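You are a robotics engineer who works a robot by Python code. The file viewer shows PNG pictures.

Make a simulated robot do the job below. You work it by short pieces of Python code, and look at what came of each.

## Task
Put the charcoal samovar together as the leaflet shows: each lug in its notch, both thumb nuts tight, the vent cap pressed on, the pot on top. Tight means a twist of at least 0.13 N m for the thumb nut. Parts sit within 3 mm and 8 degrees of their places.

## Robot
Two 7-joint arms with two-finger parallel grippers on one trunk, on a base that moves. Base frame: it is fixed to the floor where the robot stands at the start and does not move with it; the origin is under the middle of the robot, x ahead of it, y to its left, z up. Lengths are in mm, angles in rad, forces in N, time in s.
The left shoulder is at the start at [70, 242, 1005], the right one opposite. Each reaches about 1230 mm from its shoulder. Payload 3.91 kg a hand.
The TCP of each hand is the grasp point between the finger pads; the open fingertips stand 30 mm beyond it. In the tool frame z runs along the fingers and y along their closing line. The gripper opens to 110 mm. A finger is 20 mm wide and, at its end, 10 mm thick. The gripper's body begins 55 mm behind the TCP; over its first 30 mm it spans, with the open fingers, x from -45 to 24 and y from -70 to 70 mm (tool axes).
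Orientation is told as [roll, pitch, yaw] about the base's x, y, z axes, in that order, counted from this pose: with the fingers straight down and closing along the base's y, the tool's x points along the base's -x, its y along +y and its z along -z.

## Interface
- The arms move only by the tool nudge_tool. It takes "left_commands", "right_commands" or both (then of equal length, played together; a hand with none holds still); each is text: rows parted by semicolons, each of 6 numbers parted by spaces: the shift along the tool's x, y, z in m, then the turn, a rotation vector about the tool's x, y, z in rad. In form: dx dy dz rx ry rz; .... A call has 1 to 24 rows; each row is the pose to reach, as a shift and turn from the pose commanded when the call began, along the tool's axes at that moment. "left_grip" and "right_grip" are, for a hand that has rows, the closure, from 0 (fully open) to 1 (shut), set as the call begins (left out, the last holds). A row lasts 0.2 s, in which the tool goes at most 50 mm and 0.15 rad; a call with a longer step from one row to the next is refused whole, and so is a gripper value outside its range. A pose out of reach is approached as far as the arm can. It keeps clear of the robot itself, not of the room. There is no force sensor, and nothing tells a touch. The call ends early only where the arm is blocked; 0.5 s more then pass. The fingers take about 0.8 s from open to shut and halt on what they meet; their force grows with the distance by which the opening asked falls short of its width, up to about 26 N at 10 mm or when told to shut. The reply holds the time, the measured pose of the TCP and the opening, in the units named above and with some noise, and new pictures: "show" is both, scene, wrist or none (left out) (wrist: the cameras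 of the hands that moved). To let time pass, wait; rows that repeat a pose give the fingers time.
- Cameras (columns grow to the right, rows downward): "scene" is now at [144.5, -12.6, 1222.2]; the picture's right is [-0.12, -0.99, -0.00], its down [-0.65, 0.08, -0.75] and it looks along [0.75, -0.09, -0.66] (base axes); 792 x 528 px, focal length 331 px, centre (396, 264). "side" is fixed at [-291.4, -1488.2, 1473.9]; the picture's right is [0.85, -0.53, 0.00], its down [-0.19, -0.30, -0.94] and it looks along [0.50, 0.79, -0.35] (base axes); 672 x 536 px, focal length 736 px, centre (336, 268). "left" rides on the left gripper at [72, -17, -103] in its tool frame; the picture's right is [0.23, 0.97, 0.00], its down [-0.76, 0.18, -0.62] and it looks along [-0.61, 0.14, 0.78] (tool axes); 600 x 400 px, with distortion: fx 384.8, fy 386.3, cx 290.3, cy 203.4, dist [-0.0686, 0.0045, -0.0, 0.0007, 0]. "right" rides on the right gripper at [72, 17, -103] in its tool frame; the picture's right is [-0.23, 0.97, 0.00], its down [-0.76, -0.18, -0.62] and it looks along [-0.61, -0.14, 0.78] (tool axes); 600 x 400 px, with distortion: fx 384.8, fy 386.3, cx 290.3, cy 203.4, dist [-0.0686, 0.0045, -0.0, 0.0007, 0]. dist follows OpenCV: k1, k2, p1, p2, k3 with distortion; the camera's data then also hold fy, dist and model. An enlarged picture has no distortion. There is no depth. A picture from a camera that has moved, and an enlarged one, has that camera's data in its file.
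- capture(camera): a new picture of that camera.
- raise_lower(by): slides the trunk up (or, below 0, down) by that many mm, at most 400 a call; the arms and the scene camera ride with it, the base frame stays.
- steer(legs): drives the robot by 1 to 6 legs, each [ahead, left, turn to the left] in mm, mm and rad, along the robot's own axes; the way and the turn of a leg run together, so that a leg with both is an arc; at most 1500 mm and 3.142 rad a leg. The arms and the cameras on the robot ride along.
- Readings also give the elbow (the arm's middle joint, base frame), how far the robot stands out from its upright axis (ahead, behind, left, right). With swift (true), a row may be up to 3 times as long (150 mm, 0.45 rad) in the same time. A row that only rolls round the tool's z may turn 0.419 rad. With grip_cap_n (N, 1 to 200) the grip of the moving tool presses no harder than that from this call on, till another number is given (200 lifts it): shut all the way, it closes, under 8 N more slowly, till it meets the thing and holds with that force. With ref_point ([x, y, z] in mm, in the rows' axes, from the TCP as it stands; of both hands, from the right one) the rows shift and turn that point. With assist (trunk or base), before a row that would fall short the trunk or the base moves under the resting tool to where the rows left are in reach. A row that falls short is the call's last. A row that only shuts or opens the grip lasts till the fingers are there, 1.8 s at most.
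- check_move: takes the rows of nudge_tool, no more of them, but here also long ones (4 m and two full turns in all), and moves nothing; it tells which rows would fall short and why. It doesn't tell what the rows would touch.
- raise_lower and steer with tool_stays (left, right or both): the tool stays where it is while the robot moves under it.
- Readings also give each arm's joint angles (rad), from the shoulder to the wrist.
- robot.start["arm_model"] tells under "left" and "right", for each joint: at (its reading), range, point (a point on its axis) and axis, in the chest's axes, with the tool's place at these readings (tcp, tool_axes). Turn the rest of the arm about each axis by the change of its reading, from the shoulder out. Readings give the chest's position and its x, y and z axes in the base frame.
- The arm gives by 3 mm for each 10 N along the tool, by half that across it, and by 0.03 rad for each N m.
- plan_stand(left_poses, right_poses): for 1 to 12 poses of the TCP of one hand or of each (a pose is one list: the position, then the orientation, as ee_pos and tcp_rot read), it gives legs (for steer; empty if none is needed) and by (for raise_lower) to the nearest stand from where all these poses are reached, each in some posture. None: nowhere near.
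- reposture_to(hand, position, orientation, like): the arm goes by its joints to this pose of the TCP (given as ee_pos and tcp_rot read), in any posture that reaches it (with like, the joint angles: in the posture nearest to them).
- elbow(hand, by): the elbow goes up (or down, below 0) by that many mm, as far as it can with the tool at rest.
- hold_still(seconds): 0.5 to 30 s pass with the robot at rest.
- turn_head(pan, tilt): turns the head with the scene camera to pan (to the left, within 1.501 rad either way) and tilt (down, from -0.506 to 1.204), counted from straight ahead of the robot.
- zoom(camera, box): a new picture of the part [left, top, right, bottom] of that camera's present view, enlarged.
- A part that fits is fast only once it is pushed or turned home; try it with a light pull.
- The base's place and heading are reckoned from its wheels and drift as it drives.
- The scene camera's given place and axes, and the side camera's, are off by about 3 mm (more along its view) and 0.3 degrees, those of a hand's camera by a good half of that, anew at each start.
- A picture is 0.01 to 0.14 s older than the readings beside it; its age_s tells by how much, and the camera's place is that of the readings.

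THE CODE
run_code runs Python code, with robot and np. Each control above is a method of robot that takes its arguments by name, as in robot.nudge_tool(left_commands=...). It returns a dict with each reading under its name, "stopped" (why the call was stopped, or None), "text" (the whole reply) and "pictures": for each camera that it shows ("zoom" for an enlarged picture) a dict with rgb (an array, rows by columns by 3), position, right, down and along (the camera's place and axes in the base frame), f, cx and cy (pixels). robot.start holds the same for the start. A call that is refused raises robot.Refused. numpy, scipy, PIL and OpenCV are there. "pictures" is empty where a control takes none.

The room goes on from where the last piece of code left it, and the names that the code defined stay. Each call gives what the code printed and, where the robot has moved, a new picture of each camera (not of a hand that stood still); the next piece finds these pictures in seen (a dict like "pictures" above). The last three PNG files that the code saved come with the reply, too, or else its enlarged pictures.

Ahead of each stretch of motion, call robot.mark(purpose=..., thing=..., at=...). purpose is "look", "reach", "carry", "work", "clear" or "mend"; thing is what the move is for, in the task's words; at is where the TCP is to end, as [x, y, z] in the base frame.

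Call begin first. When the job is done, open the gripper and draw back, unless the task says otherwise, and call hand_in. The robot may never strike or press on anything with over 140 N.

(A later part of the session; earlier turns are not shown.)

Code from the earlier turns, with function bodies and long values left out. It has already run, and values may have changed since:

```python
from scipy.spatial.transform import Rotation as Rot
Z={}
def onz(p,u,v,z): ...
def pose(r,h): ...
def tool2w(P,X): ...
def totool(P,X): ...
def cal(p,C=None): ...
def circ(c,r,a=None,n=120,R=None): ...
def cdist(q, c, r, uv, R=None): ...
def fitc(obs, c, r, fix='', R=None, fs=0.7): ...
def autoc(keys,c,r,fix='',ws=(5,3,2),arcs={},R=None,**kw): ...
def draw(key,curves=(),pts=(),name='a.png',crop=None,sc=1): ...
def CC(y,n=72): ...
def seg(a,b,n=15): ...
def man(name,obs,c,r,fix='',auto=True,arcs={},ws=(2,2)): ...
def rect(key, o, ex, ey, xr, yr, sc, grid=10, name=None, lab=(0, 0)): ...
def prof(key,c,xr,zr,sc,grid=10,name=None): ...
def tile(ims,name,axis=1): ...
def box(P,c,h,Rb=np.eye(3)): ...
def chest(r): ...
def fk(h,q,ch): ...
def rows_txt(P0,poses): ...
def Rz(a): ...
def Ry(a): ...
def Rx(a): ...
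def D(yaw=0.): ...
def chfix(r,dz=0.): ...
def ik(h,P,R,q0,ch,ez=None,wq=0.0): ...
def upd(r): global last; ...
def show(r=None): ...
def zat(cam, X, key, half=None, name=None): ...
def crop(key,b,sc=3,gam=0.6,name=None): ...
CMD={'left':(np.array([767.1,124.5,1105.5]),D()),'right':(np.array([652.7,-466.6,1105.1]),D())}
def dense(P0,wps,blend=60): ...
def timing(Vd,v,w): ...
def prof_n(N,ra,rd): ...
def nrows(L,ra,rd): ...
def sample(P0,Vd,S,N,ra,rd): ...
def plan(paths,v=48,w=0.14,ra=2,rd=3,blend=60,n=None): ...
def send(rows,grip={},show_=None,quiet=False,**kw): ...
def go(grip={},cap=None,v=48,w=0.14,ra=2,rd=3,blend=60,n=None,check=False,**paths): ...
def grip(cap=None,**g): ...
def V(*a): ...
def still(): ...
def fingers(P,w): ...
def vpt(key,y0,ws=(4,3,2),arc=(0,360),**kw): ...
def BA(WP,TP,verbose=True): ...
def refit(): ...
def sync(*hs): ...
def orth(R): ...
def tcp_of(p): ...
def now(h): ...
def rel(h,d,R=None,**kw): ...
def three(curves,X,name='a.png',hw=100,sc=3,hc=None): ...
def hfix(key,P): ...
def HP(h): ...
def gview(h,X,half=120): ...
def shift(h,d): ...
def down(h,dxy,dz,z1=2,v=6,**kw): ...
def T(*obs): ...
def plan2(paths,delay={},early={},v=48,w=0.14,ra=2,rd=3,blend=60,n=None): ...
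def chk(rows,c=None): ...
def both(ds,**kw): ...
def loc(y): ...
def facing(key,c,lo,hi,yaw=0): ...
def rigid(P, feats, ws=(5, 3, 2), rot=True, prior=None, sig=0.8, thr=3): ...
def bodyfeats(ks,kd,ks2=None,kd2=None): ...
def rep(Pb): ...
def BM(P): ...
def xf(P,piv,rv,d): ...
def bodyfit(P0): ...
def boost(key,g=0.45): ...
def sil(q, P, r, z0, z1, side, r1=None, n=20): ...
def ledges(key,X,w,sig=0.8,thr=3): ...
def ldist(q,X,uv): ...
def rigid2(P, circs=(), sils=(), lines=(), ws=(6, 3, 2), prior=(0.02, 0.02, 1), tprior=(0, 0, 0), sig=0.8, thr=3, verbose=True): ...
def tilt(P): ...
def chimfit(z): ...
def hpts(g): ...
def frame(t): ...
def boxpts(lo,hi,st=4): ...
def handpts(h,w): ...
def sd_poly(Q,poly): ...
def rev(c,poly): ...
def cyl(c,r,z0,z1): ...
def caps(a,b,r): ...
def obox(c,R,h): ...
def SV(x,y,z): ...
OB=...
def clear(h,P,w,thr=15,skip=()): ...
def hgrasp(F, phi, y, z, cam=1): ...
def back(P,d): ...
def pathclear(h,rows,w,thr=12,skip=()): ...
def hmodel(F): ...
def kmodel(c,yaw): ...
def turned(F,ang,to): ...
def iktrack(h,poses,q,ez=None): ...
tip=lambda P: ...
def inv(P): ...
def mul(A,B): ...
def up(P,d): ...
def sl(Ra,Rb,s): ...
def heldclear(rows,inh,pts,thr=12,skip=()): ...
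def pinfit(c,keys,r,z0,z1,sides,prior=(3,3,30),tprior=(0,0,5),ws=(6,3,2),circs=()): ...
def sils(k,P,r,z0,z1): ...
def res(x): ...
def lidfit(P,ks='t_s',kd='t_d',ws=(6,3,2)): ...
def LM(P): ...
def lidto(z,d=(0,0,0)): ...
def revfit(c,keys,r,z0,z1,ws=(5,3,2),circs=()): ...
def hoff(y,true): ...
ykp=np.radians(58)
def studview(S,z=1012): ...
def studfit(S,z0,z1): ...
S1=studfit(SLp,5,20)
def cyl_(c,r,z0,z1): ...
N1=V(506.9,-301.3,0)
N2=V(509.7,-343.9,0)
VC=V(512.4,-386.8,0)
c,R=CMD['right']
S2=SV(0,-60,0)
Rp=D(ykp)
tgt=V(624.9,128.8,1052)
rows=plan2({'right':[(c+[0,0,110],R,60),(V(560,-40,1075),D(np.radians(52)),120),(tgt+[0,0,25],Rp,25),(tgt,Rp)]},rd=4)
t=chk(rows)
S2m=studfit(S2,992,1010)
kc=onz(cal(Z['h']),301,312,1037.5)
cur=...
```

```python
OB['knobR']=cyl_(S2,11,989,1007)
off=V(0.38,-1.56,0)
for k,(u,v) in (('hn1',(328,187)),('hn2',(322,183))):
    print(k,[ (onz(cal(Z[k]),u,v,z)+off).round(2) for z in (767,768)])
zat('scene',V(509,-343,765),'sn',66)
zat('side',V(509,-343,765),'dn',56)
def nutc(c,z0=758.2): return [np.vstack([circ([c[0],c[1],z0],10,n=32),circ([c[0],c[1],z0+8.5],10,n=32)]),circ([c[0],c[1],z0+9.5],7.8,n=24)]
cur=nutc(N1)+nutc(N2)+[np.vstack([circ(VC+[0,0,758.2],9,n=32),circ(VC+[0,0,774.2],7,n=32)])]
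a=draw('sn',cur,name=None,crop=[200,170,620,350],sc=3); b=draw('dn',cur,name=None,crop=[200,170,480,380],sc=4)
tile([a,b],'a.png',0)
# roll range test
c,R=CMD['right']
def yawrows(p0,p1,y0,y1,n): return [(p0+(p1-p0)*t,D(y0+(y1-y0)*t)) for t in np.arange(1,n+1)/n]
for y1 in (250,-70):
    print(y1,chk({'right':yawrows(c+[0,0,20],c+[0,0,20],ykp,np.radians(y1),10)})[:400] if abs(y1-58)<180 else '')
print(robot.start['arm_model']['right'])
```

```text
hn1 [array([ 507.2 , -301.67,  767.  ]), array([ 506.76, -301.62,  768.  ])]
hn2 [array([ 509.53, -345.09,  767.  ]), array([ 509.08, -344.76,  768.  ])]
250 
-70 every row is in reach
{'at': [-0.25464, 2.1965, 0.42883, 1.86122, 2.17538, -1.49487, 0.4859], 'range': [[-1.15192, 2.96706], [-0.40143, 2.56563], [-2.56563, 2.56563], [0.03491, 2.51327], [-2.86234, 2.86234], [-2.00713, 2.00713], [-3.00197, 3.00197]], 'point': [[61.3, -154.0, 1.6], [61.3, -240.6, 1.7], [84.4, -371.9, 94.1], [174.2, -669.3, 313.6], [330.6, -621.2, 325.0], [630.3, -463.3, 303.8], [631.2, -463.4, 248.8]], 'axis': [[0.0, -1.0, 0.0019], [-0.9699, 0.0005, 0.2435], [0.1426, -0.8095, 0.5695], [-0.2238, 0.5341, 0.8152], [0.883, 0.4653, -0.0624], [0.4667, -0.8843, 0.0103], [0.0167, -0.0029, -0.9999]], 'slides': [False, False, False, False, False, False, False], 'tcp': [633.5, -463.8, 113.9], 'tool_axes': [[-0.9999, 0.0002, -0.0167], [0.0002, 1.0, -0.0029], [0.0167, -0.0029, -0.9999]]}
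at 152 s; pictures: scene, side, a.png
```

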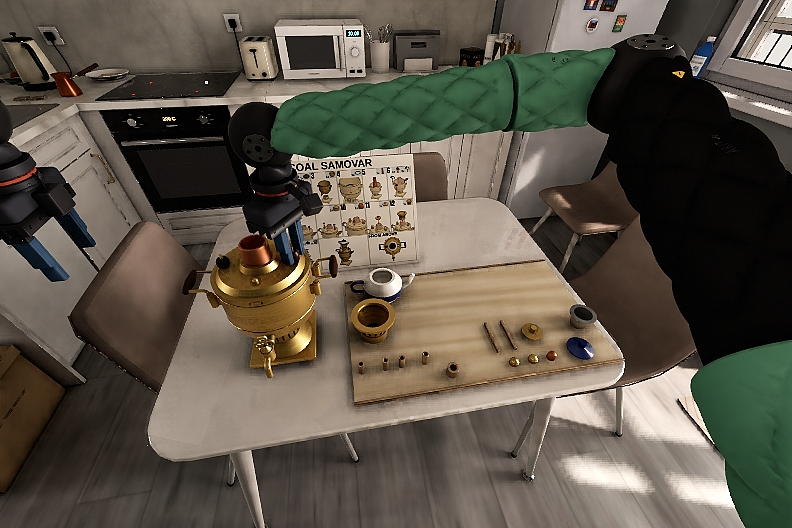

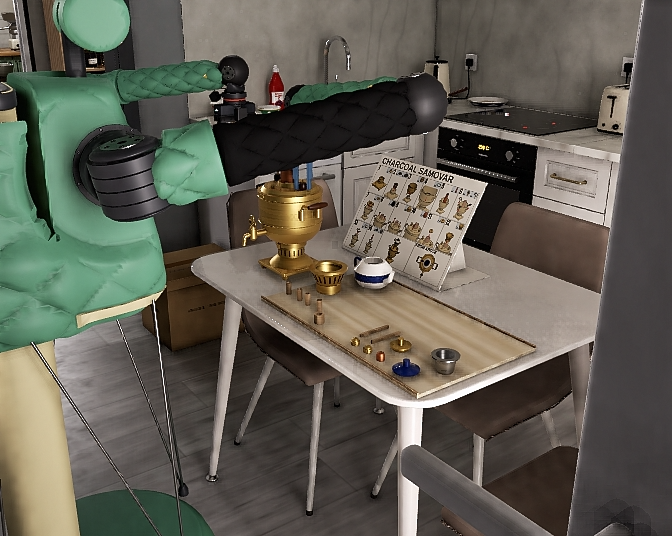

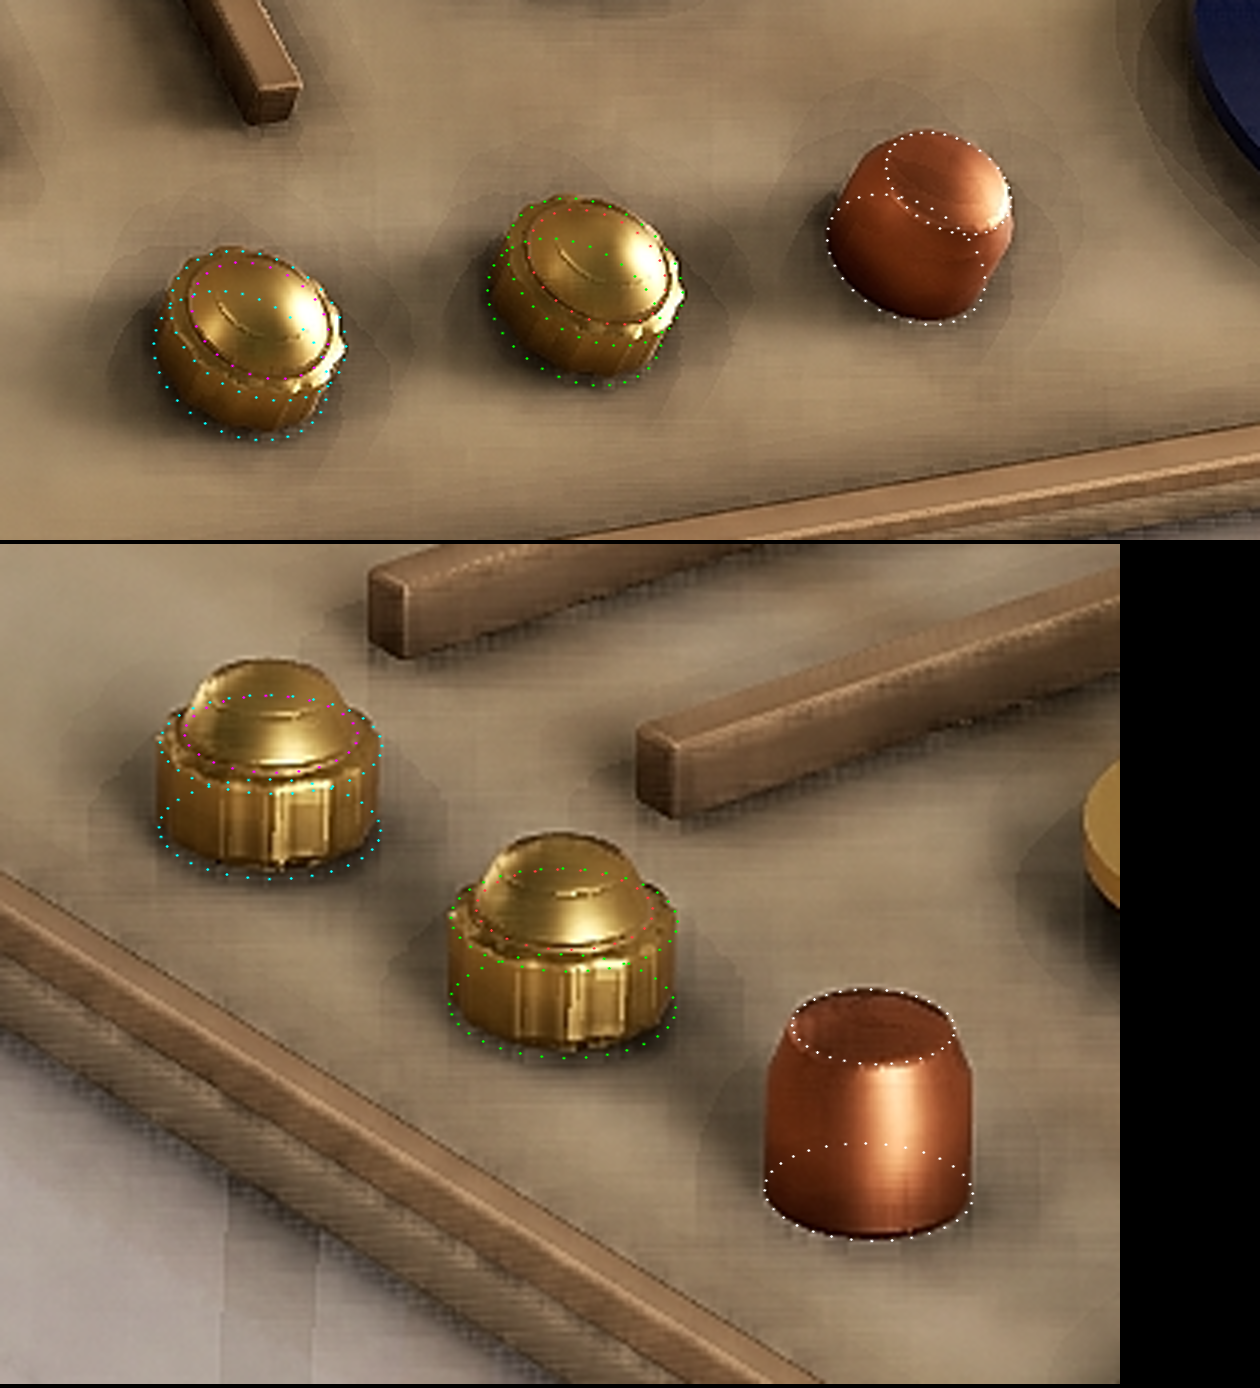

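```python
N1=V(507.1,-301.4,0);N2=V(509.8,-343.9,0)
YAW={'right':ykp}
def yplan(wps,v=48,w=0.14,ra=2,rd=3,blend=60,n=None,h='right'):
    # straight-down poses with an explicit (unwrapped) yaw in degrees
    Vv=[np.r_[CMD[h][0],0,0,YAW[h]]]+[np.r_[np.array(p[0],float),0,0,np.radians(p[1])] for p in wps]
    out=[Vv[0]]
    for i in range(1,len(Vv)-1):
        b=wps[i-1][2] if len(wps[i-1])>2 else blend
        la=np.linalg.norm((Vv[i]-Vv[i-1])[:3])+1e-6; lb=np.linalg.norm((Vv[i+1]-Vv[i])[:3])+1e-6
        A=Vv[i]+(Vv[i-1]-Vv[i])*min(b/la,0.5 if i>1 else 0.9); B=Vv[i]+(Vv[i+1]-Vv[i])*min(b/lb,0.5 if i<len(Vv)-2 else 0.9)
        out+=list(np.linspace(out[-1],A,30)[1:]); t=np.linspace(0,1,30)[1:,None]; out+=list((1-t)**2*A+2*t*(1-t)*Vv[i]+t*t*B)
    out+=list(np.linspace(out[-1],Vv[-1],30)[1:]); Vd=np.array(out); S=timing(Vd,v,w)
    N=max(nrows(S[-1],ra,rd),n or 1); s=np.cumsum(prof_n(N,ra,rd)); s=s/s[-1]*S[-1]
    X=np.stack([np.interp(s,S,Vd[:,k]) for k in range(6)],1)
    return [(x[:3],x[5]) for x in X]
def ytxt(rows,h='right'):
    c,R=CMD[h]
    return '; '.join(' '.join('%.5f'%v for v in np.r_[(p-c)@R/1000,0,0,-(y-YAW[h])]) for p,y in rows)
def yposes(rows): return [(p,D(y)) for p,y in rows]
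def ychk(rows,h='right'): return robot.check_move(**{h+'_commands':ytxt(rows,h)})['text']
def ysend(rows,w=None,h='right',**kw):
    assert np.allclose(CMD[h][1],D(YAW[h]),atol=2e-3)
    a={h+'_commands':ytxt(rows,h)}
    if w is not None: a[h+'_grip']=float(np.clip(1-w/110,0,1))
    r=upd(robot.nudge_tool(**a,**kw)); CMD[h]=(np.array(rows[-1][0],float),D(rows[-1][1])); YAW[h]=rows[-1][1]; P=pose(r,h)
    print(h,'rows',len(rows),'yaw',round(np.degrees(YAW[h]),1),'pos',P[0],'err',(P[0]-CMD[h][0]).round(1),'rot err',Rot.from_matrix(P[1]@CMD[h][1].T).as_rotvec().round(4),'w',r[h+'_gripper_width'],'q',np.round(r[h+'_joint angles'],2))
    if r.get('stopped'): print('STOPPED:',r['stopped']); print(r['text'])
    return r
print('bar end',onz(cal(Z['sn']),290.7,201,764))
c,R=CMD['right']
rows=yplan([(c+[0,0,62],66,30),(V(570,-40,1080),115,120),(V(N1[0],N1[1],900),177,60),(V(N1[0],N1[1]+1,815),184)])
print(len(rows),pathclear('right',yposes(rows),30)); t=ychk(rows); print(t[:300])
print(clear('right',(N1+[0,0,789.9],D(np.radians(184))),29,thr=12))
if 'every row is in reach' in t and len(rows)<=24:
    robot.mark(purpose='clear',thing='right knob',at=[float(c[0]),float(c[1]),1085.])
    grip(right=29.5)
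    robot.mark(purpose='reach',thing='first thumb nut',at=[507.1,-301.4,789.9])
    ysend(rows)
    gview('right',N1+[0,0,770],110)
```

```text
bar end [ 539.185 -316.566  764.   ]
19 {('f-', 'knobR'): (4.1, 0), ('f+', 'knobR'): (5.0, 0)}
every row is in reach
[(1.7, 'f+', 'board'), (1.7, 'f-', 'board'), (3.9, 'f-', 'nut1'), (4.1, 'f+', 'nut1'), (7.6, 'f+', 'nut2'), (9.3, 'f+', 'table'), (9.3, 'f-', 'table')]
right rows 1 pos [ 625.9  127.7 1021.6] err [ 1.4 -1.2 -1.1] rot err [ 0.002  0.001 -0.003] w 29.5 q [ 1.79  0.31 -1.7   1.92  1.74 -1.44  0.57] el [588.0, -375.8, 1274.8]
right rows 19 yaw 184.0 pos [ 507.2 -301.3  813.1] err [ 0.1 -0.9 -1.9] rot err [0.003 0.003 0.002] w 29.5 q [ 1.48  1.22 -1.86  2.37  1.27 -1.33 -2.02]
at 158 s; pictures: scene, right, side, 627_zoom.png, 629_zoom.png, 631_zoom.png
```

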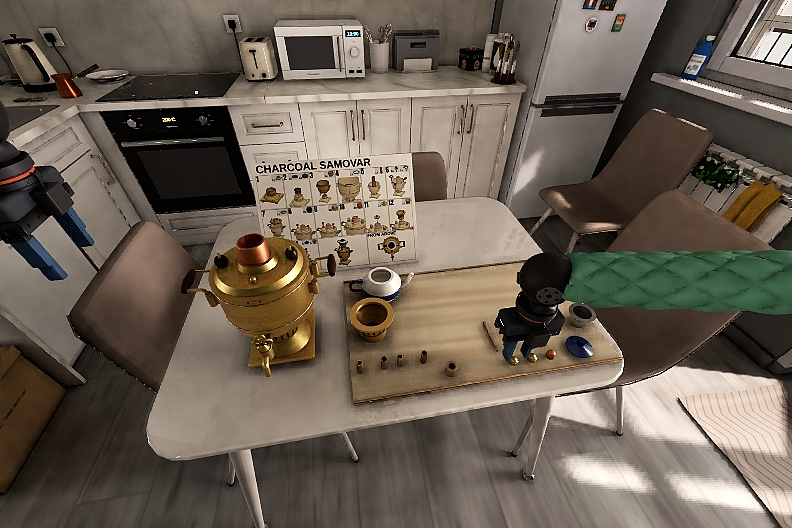

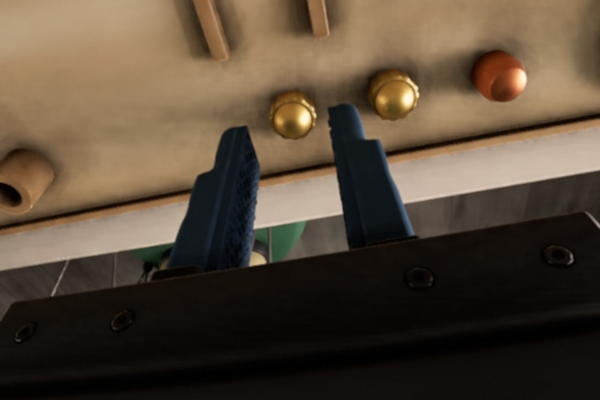

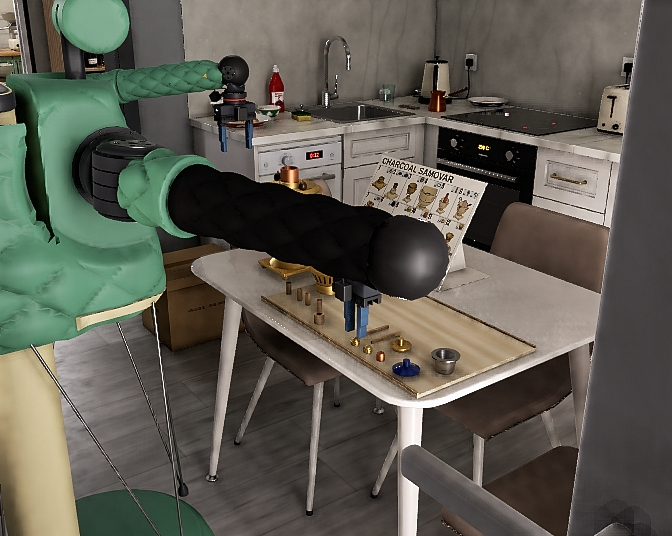

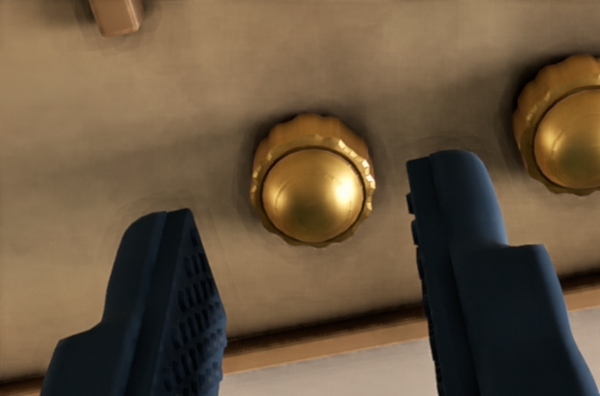

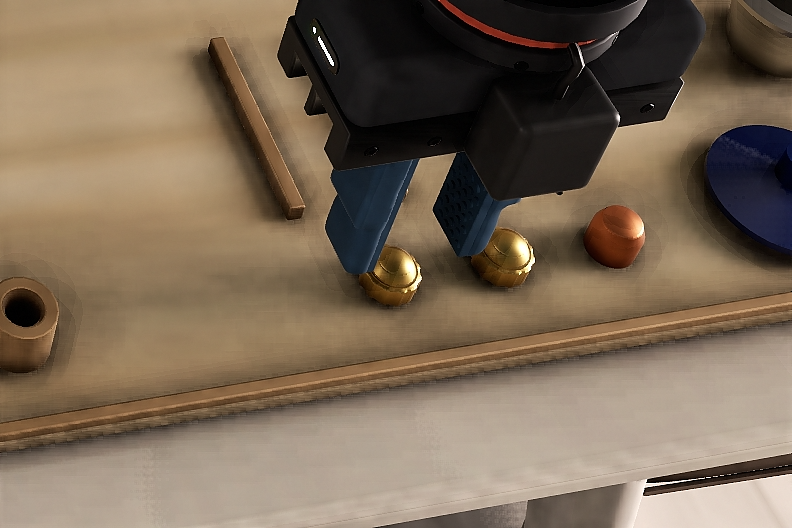

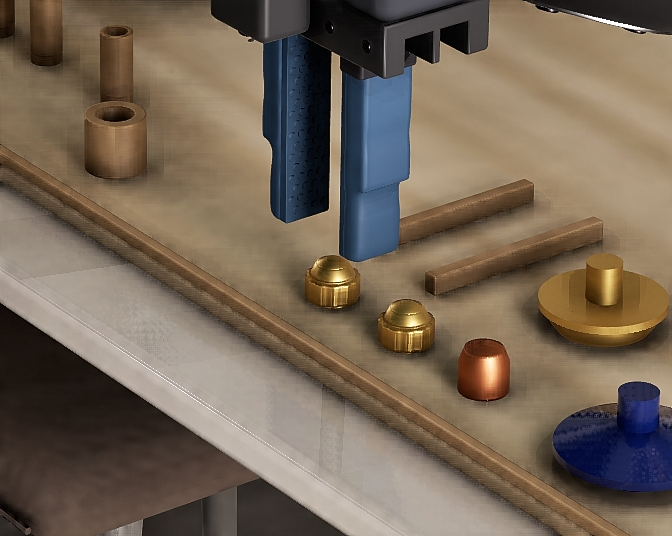

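```python
print([onz(cal(Z['h']),313,195,z).round(2) for z in (767,767.7,768.5)])
y=autoc(['h'],onz(cal(Z['h']),313,195,767.7),8.0,fix='z',ws=(4,3,2)); print(y)
cur=nutc(y[0])+[fingers(HP('right'),29.5)]
a=draw('h',cur,name=None,sc=1.5)
cur=nutc(N1)+[fingers(HP('right'),29.5)]
b=draw('t_s',cur,name=None,crop=[300,140,560,330],sc=2.5); d=draw('t_d',cur,name=None,crop=[240,140,440,330],sc=2.5)
tile([a,tile([b,d],None)],'a.png',0)
```

```text
[array([ 506.13, -300.53,  767.  ]), array([ 506.47, -300.58,  767.7 ]), array([ 506.87, -300.64,  768.5 ])]
(array([ 506.167, -300.506,  767.7  ,    8.063]), 0.2, 90)
at 158 s; pictures: a.png
```

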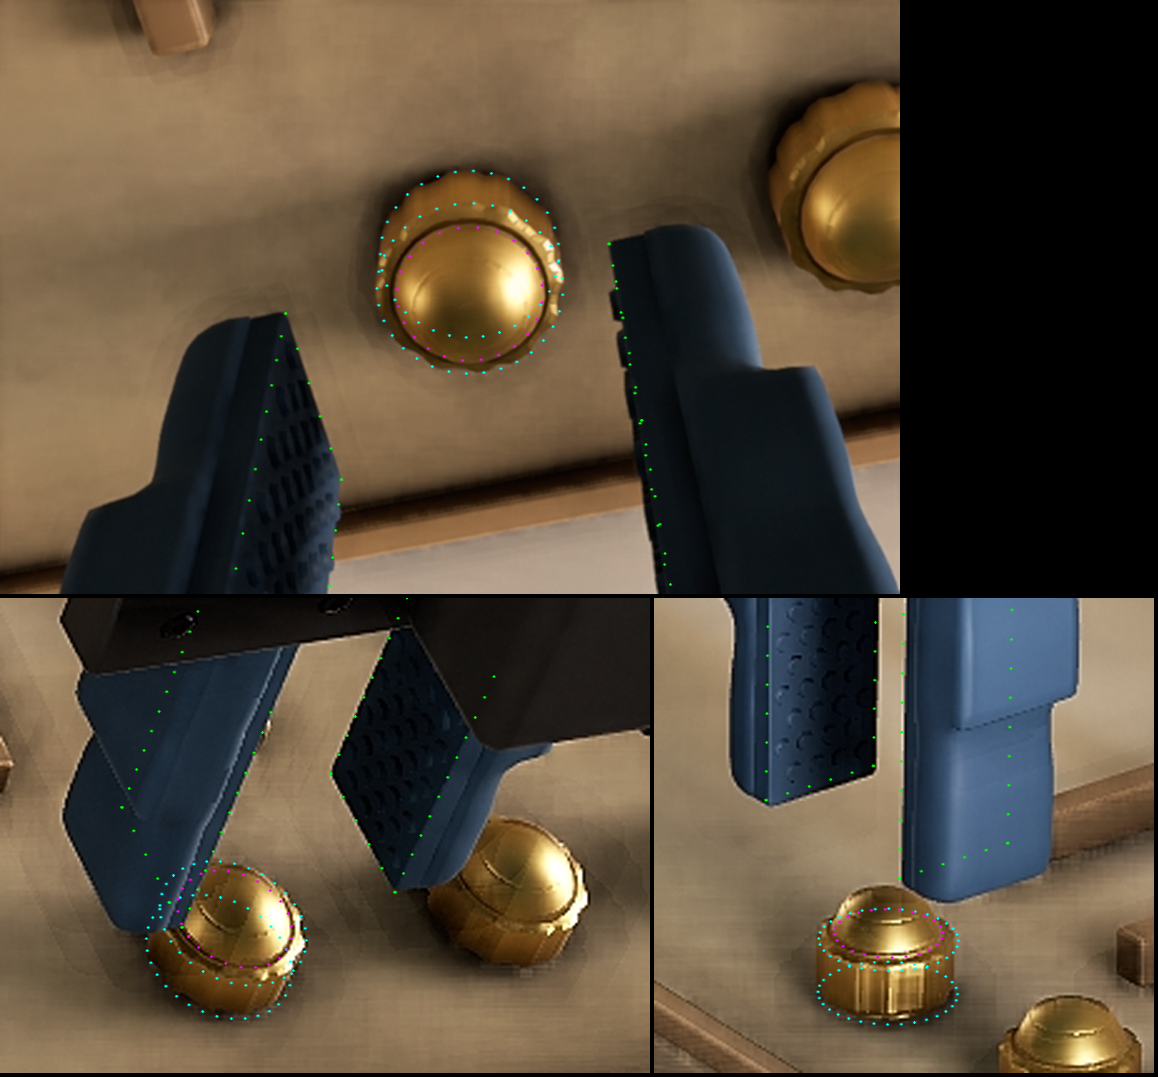

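```python
ysend(yplan([(V(506.45,-300.7,803),184,6),(V(506.45,-300.7,790.0),184)],v=12))
grip(right=0)
gview('right',N1+[0,0,768],90)
```

```text
right rows 5 yaw 184.0 pos [ 505.5 -303.   786.3] err [-0.9 -2.3 -3.7] rot err [ 0.003  0.003 -0.   ] w 29.5 q [ 1.47  1.21 -1.9   2.35  1.24 -1.3  -2.01]
right rows 1 pos [ 506.  -302.9  786.2] err [-0.4 -2.2 -3.8] rot err [ 0.001  0.004 -0.   ] w 19.0 q [ 1.47  1.2  -1.9   2.35  1.24 -1.3  -2.01] el [294.3, -739.3, 1126.3]
at 160 s; pictures: scene, right, side, 636_zoom.png, 638_zoom.png, 640_zoom.png
```

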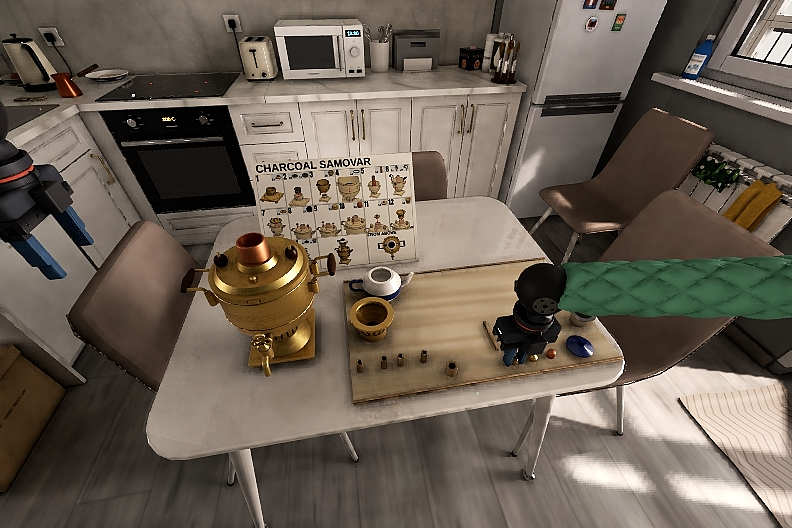

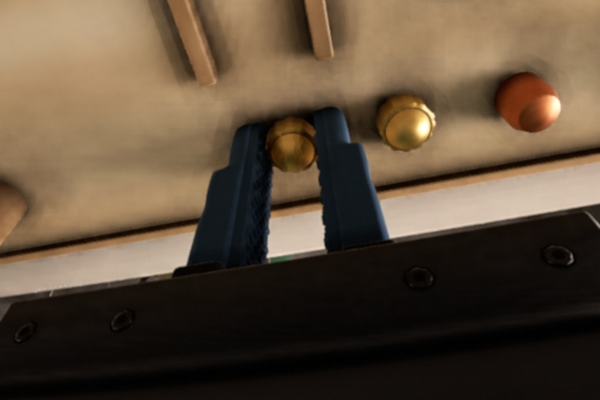

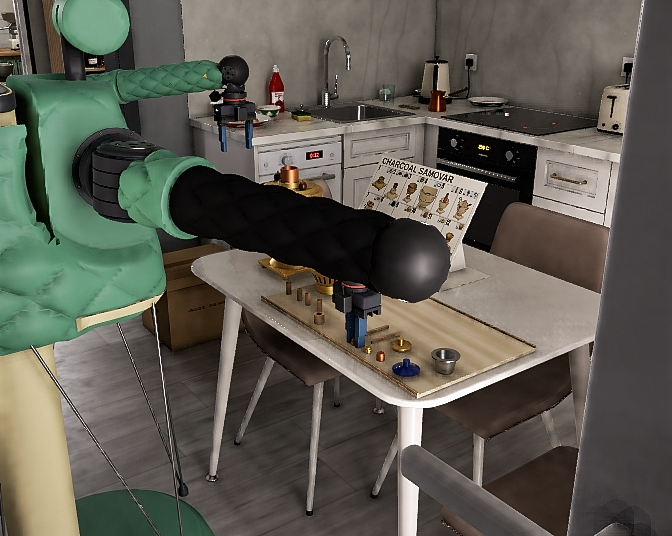

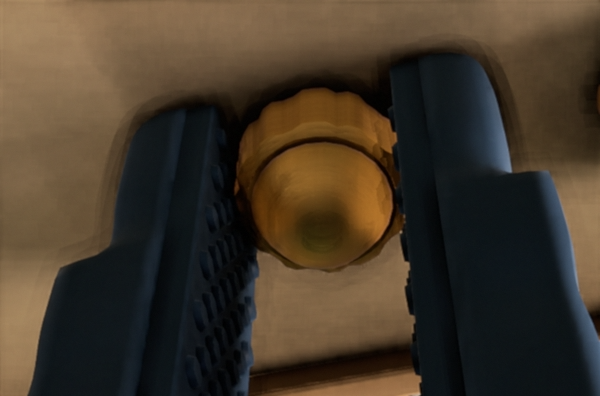

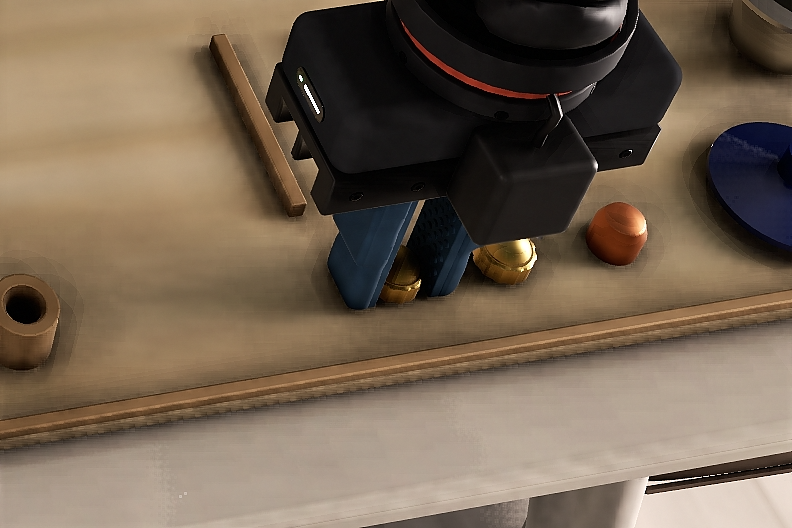

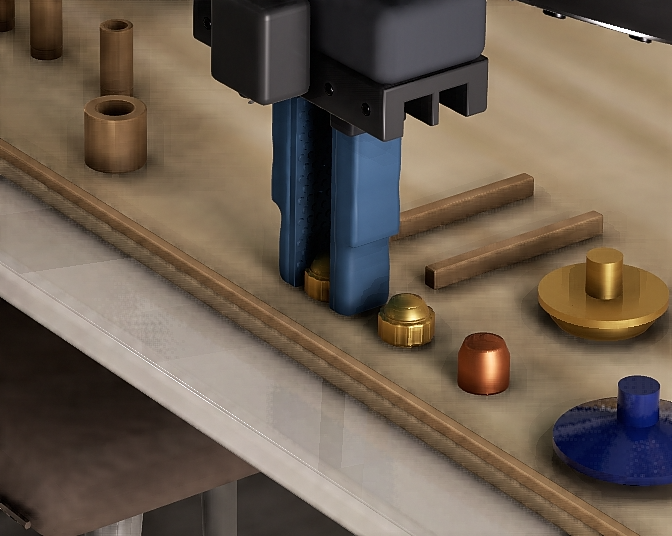

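```python
y=autoc(['h'],onz(cal(Z['h']),323,204,767.7),8.0,fix='z',ws=(4,3,2)); print(y, totool(HP('right'),y[0][None,:3]))
NUTt=totool(HP('right'),y[0][None,:3])[0]
c,R=CMD['right']; OB.pop('nut1',None)
tgt=V(616.4,248.0,1050)
rows=yplan([(c+[0,0,110],190,60),(V(560,20,1085),220,130),(V(606,225,1088),236,30),(tgt+[0,0,20],238,15),(tgt,238)],rd=4)
print(len(rows),pathclear('right',yposes(rows),20)); t=ychk(rows); print(t[:300])
if 'every row is in reach' in t and len(rows)<=24:
    robot.mark(purpose='carry',thing='first thumb nut',at=[616.4,248.0,1043.])
    ysend(rows)
    studview(S1,1018)
```

```text
(array([ 504.869, -300.621,  767.7  ,    8.107]), 0.25, 79) [[-1.572 -0.189 22.3  ]]
18 {('f+', 'studL'): (8.6, 17), ('f-', 'studL'): (9.3, 17)}
every row is in reach
right rows 18 yaw 238.0 pos [ 615.7  245.9 1048.1] err [-0.7 -2.1 -1.9] rot err [-0.002  0.005 -0.003] w 19.0 q [ 1.74  0.1  -1.59  1.74  1.74 -1.54 -2.52]
at 164 s; pictures: scene, right, side, 645_zoom.png, 647_zoom.png, 649_zoom.png
```

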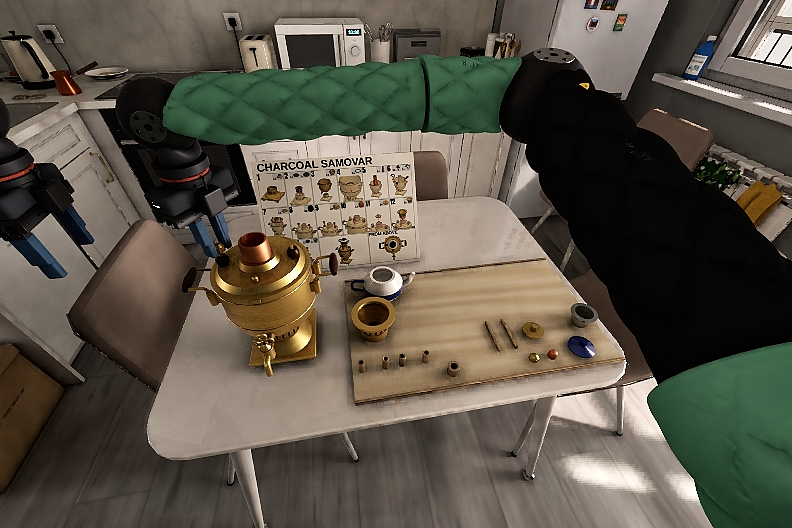

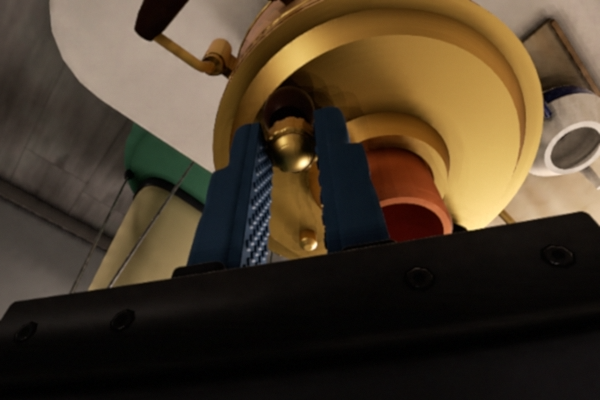

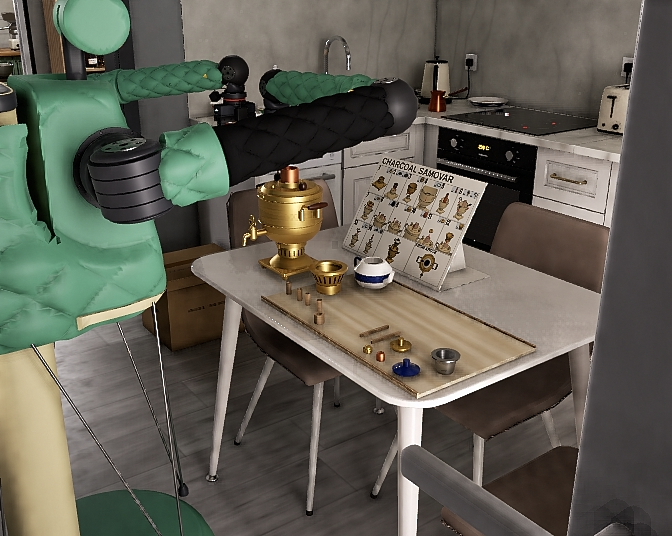

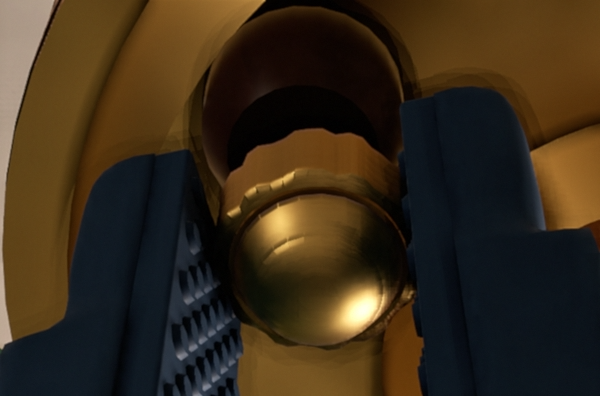

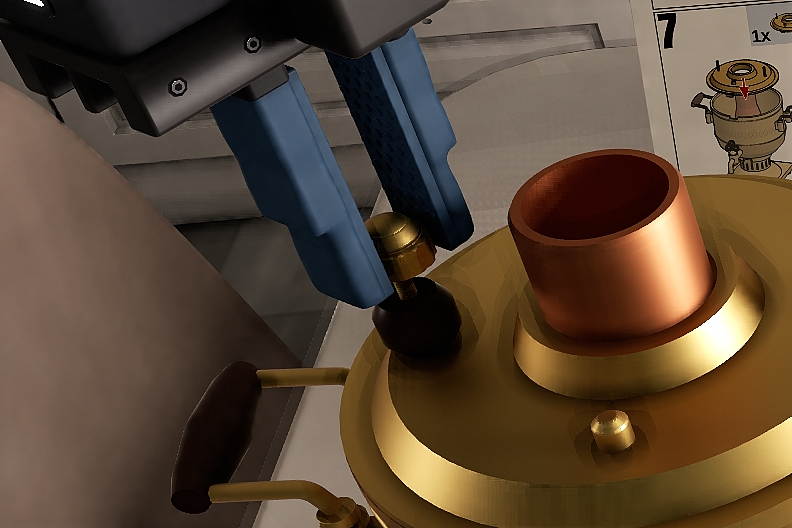

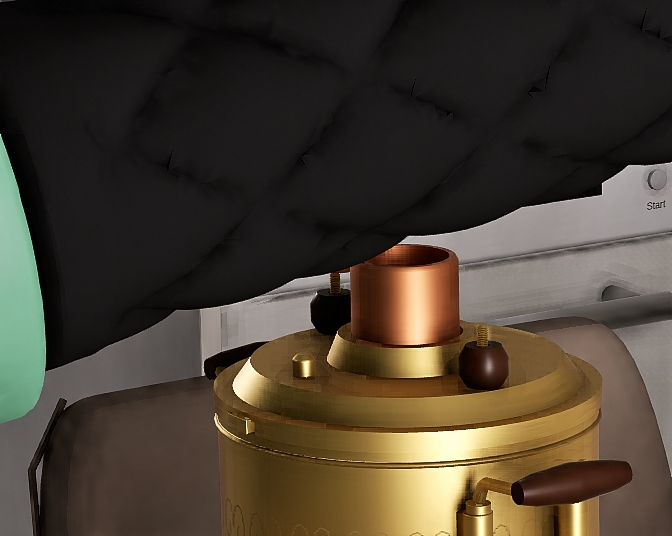

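```python
nb=tool2w(HP('right'),NUTt[None])[0]; print(nb)
def knobc(S): return np.vstack([circ([S[0],S[1],1007],7.8,n=32),circ([S[0],S[1],999],10.9,n=40),circ([S[0],S[1],996],10.9,n=40)])
cur=nutc(nb,nb[2]-9.5)+[knobc(S1),np.vstack([circ([S1[0],S1[1],z],2.4,n=12) for z in (1007,1015.3)]),fingers(HP('right'),19.0)]
a=draw('h',cur,name=None,sc=2)
b=draw('t_s',cur,name=None,crop=[310,180,510,380],sc=5)
tile([a,b],'a.png',0)
```

```text
[ 615.407  246.767 1027.7  ]
at 164 s; pictures: a.png
```

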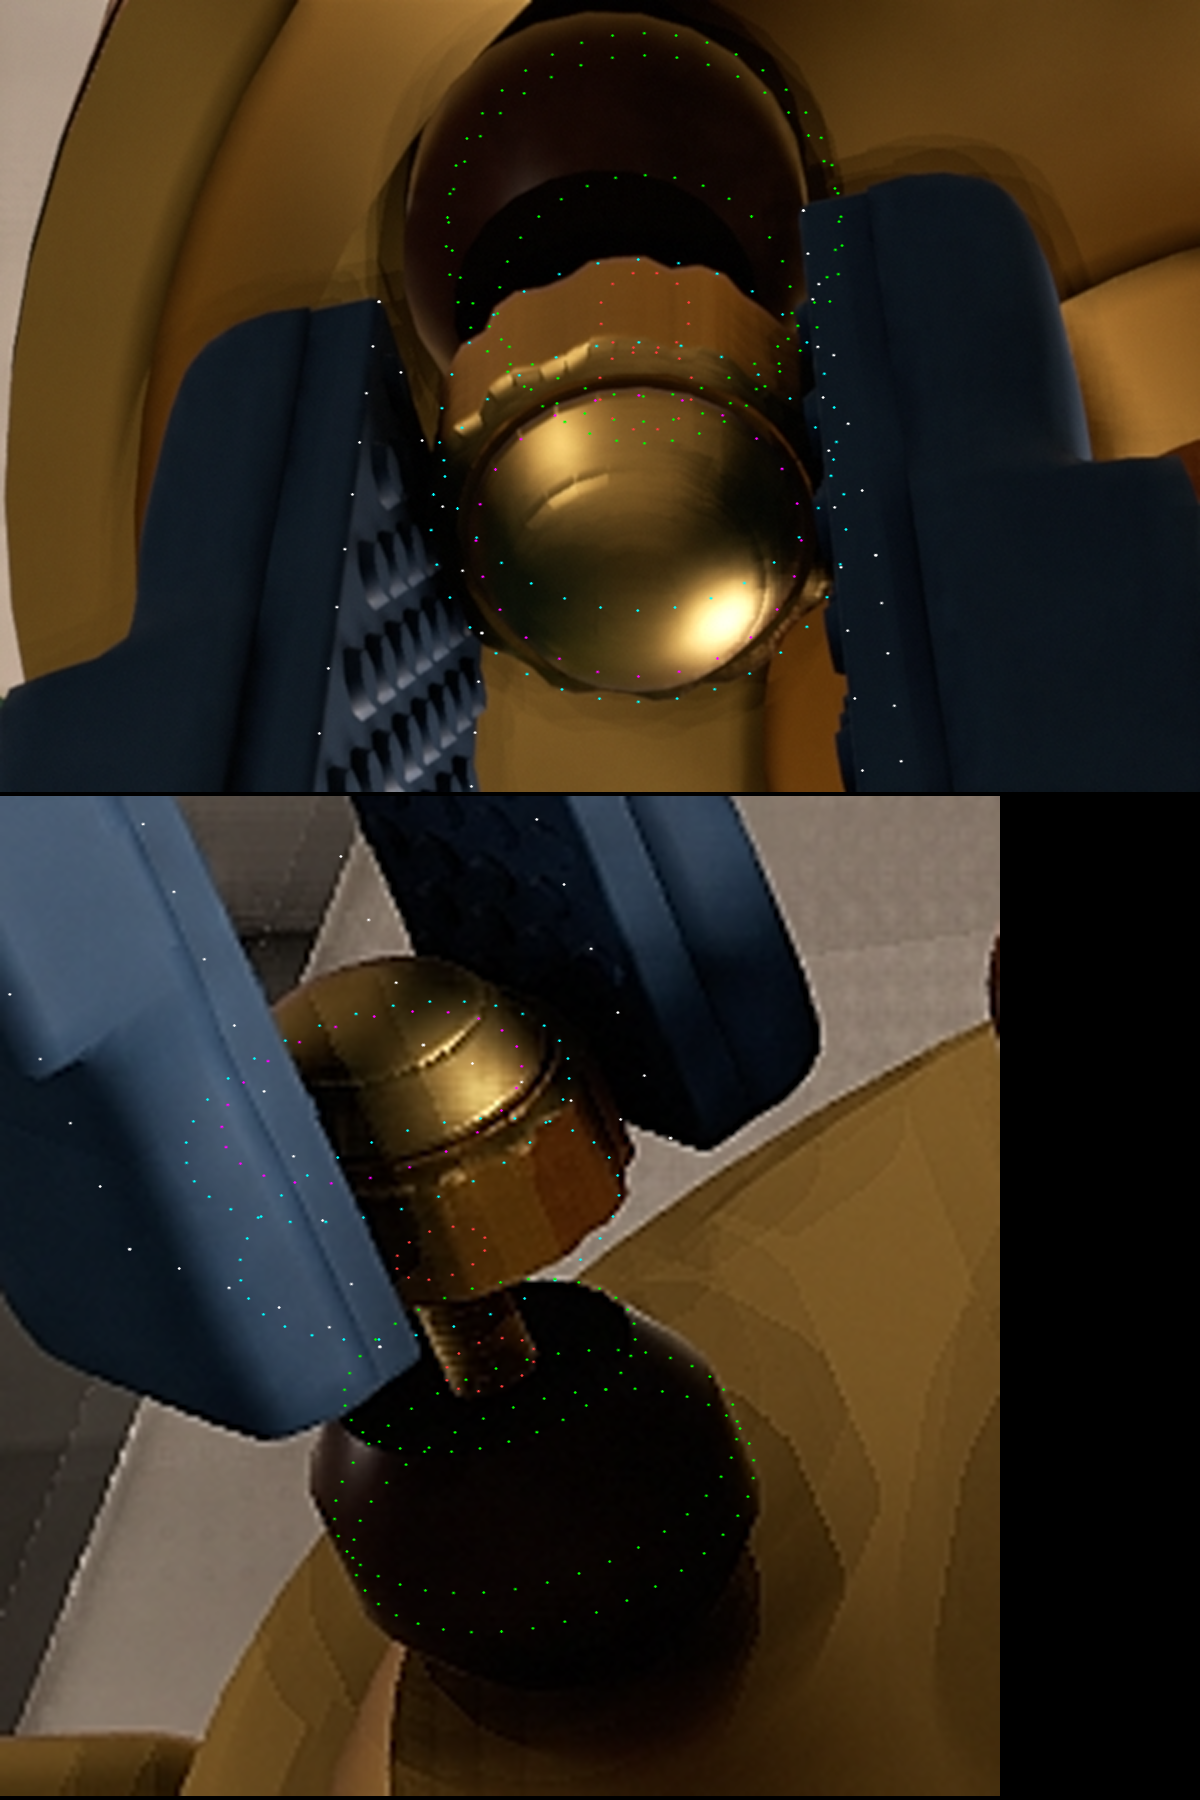

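```python
c,R=CMD['right']
ysend(yplan([(c+[0.4,2.2,-1.2],238,0.6),(c+[0.4,2.2,-6.5],238)],v=2.5))
studview(S1,1018)
def nutover(S,offs=(0.9,-1.45,0),w=19.0):
    P=(CMD['right'][0]+np.array(offs),CMD['right'][1]); hfix('h',P)
    nb=tool2w(P,NUTt[None])[0]; print('nut model',nb)
    cur=nutc(nb,nb[2]-9.5)+[knobc(S),np.vstack([circ([S[0],S[1],z],2.4,n=12) for z in (1007,1015.3)]),fingers(P,w)]
    three(cur,V(S[0],S[1],1015),hw=75,sc=4)
nutover(S1)
```

```text
right rows 6 yaw 238.0 pos [ 617.6  248.5 1041.8] err [ 0.8 -1.7 -1.7] rot err [-0.002  0.005 -0.003] w 19.0 q [ 1.74  0.1  -1.59  1.74  1.73 -1.53 -2.52]
nut model [ 616.707  247.517 1021.2  ]
at 166 s; pictures: scene, right, side, a.png
```

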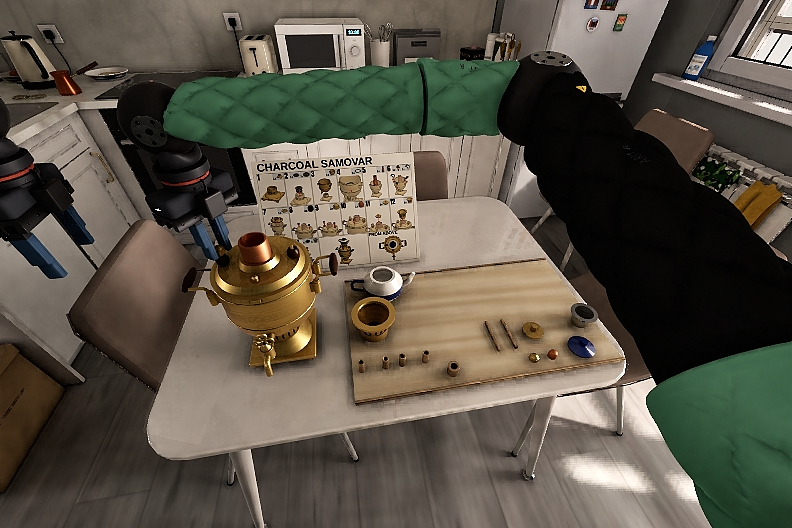

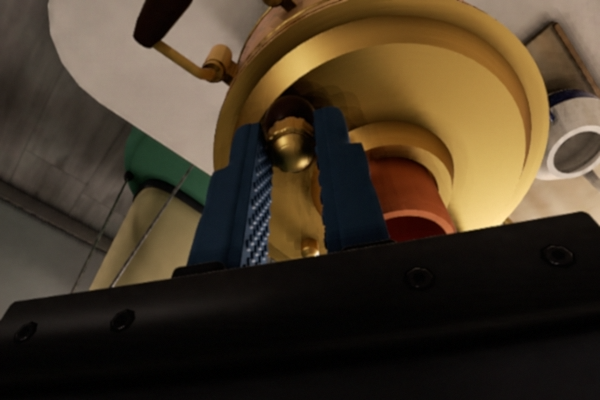

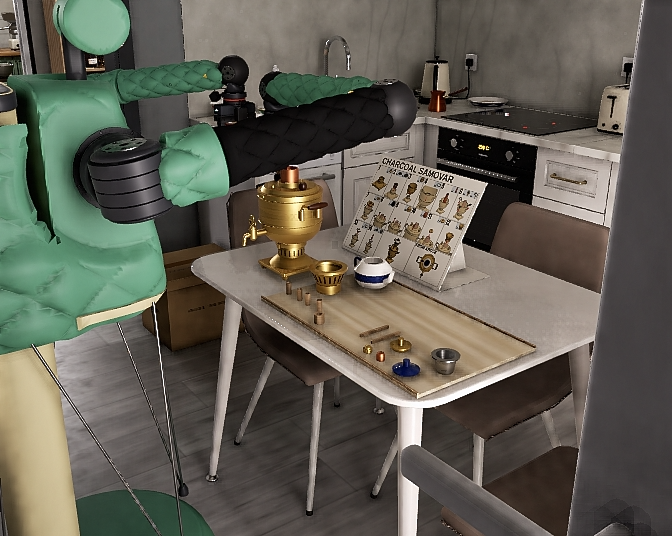

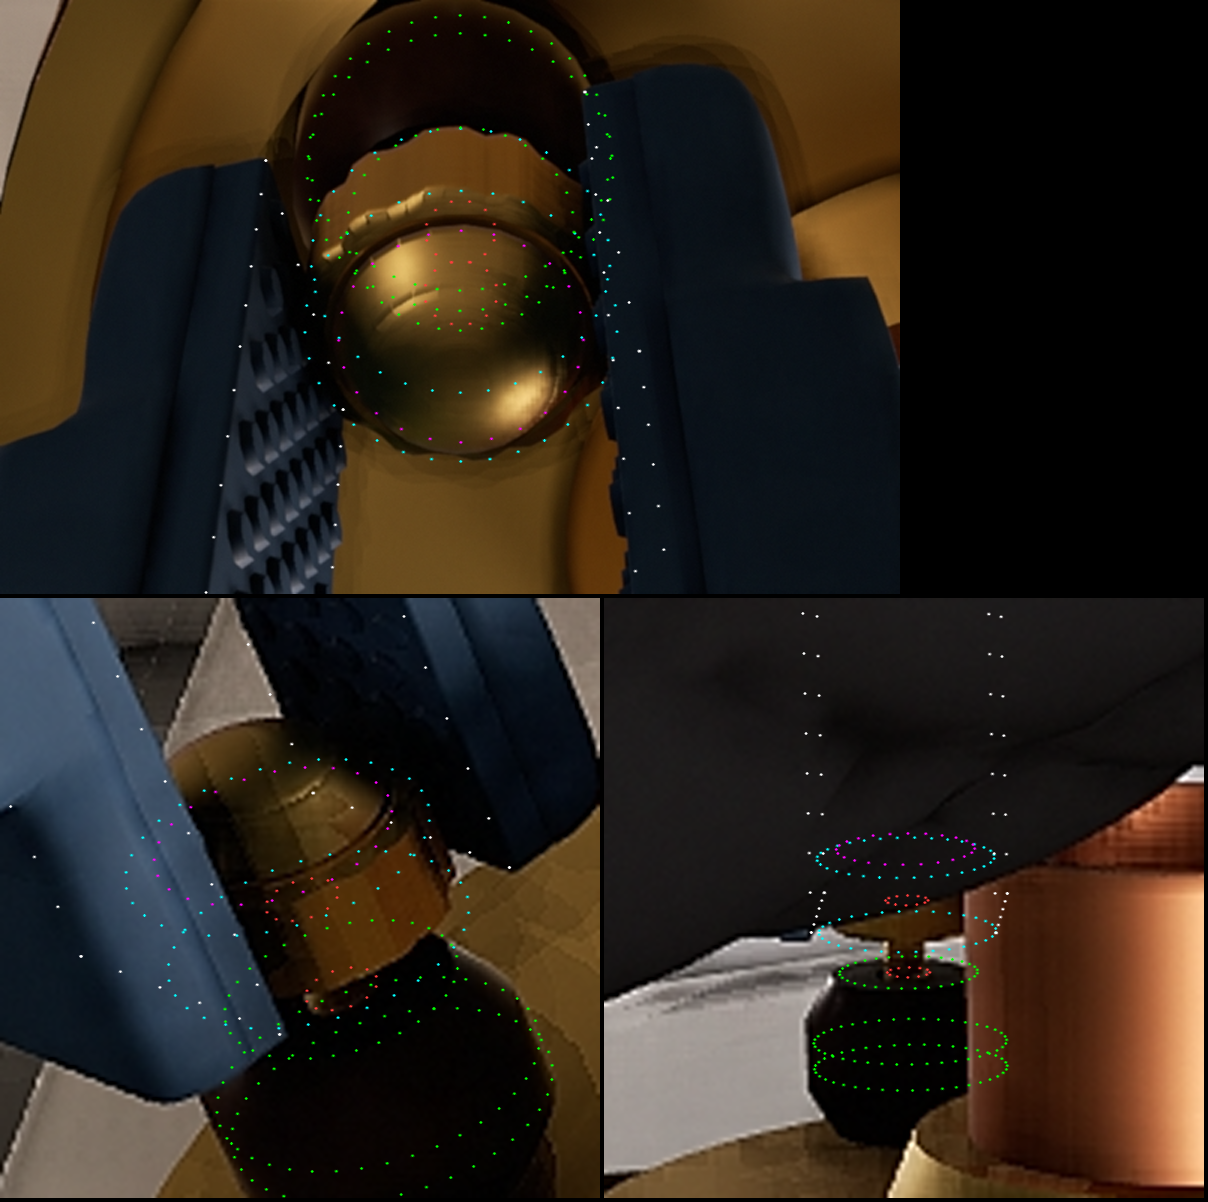

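```python
c,R=CMD['right']
ysend(yplan([(c+[0,0,-4.2],238)],v=2.0))
studview(S1,1018); nutover(S1)
```

```text
right rows 5 yaw 238.0 pos [ 617.1  248.1 1039.4] err [ 0.3 -2.1  0.1] rot err [-0.003  0.003 -0.003] w 19.0 q [ 1.74  0.1  -1.6   1.74  1.73 -1.53 -2.51]
nut model [ 616.707  247.517 1017.   ]
at 167 s; pictures: scene, side, a.png
```

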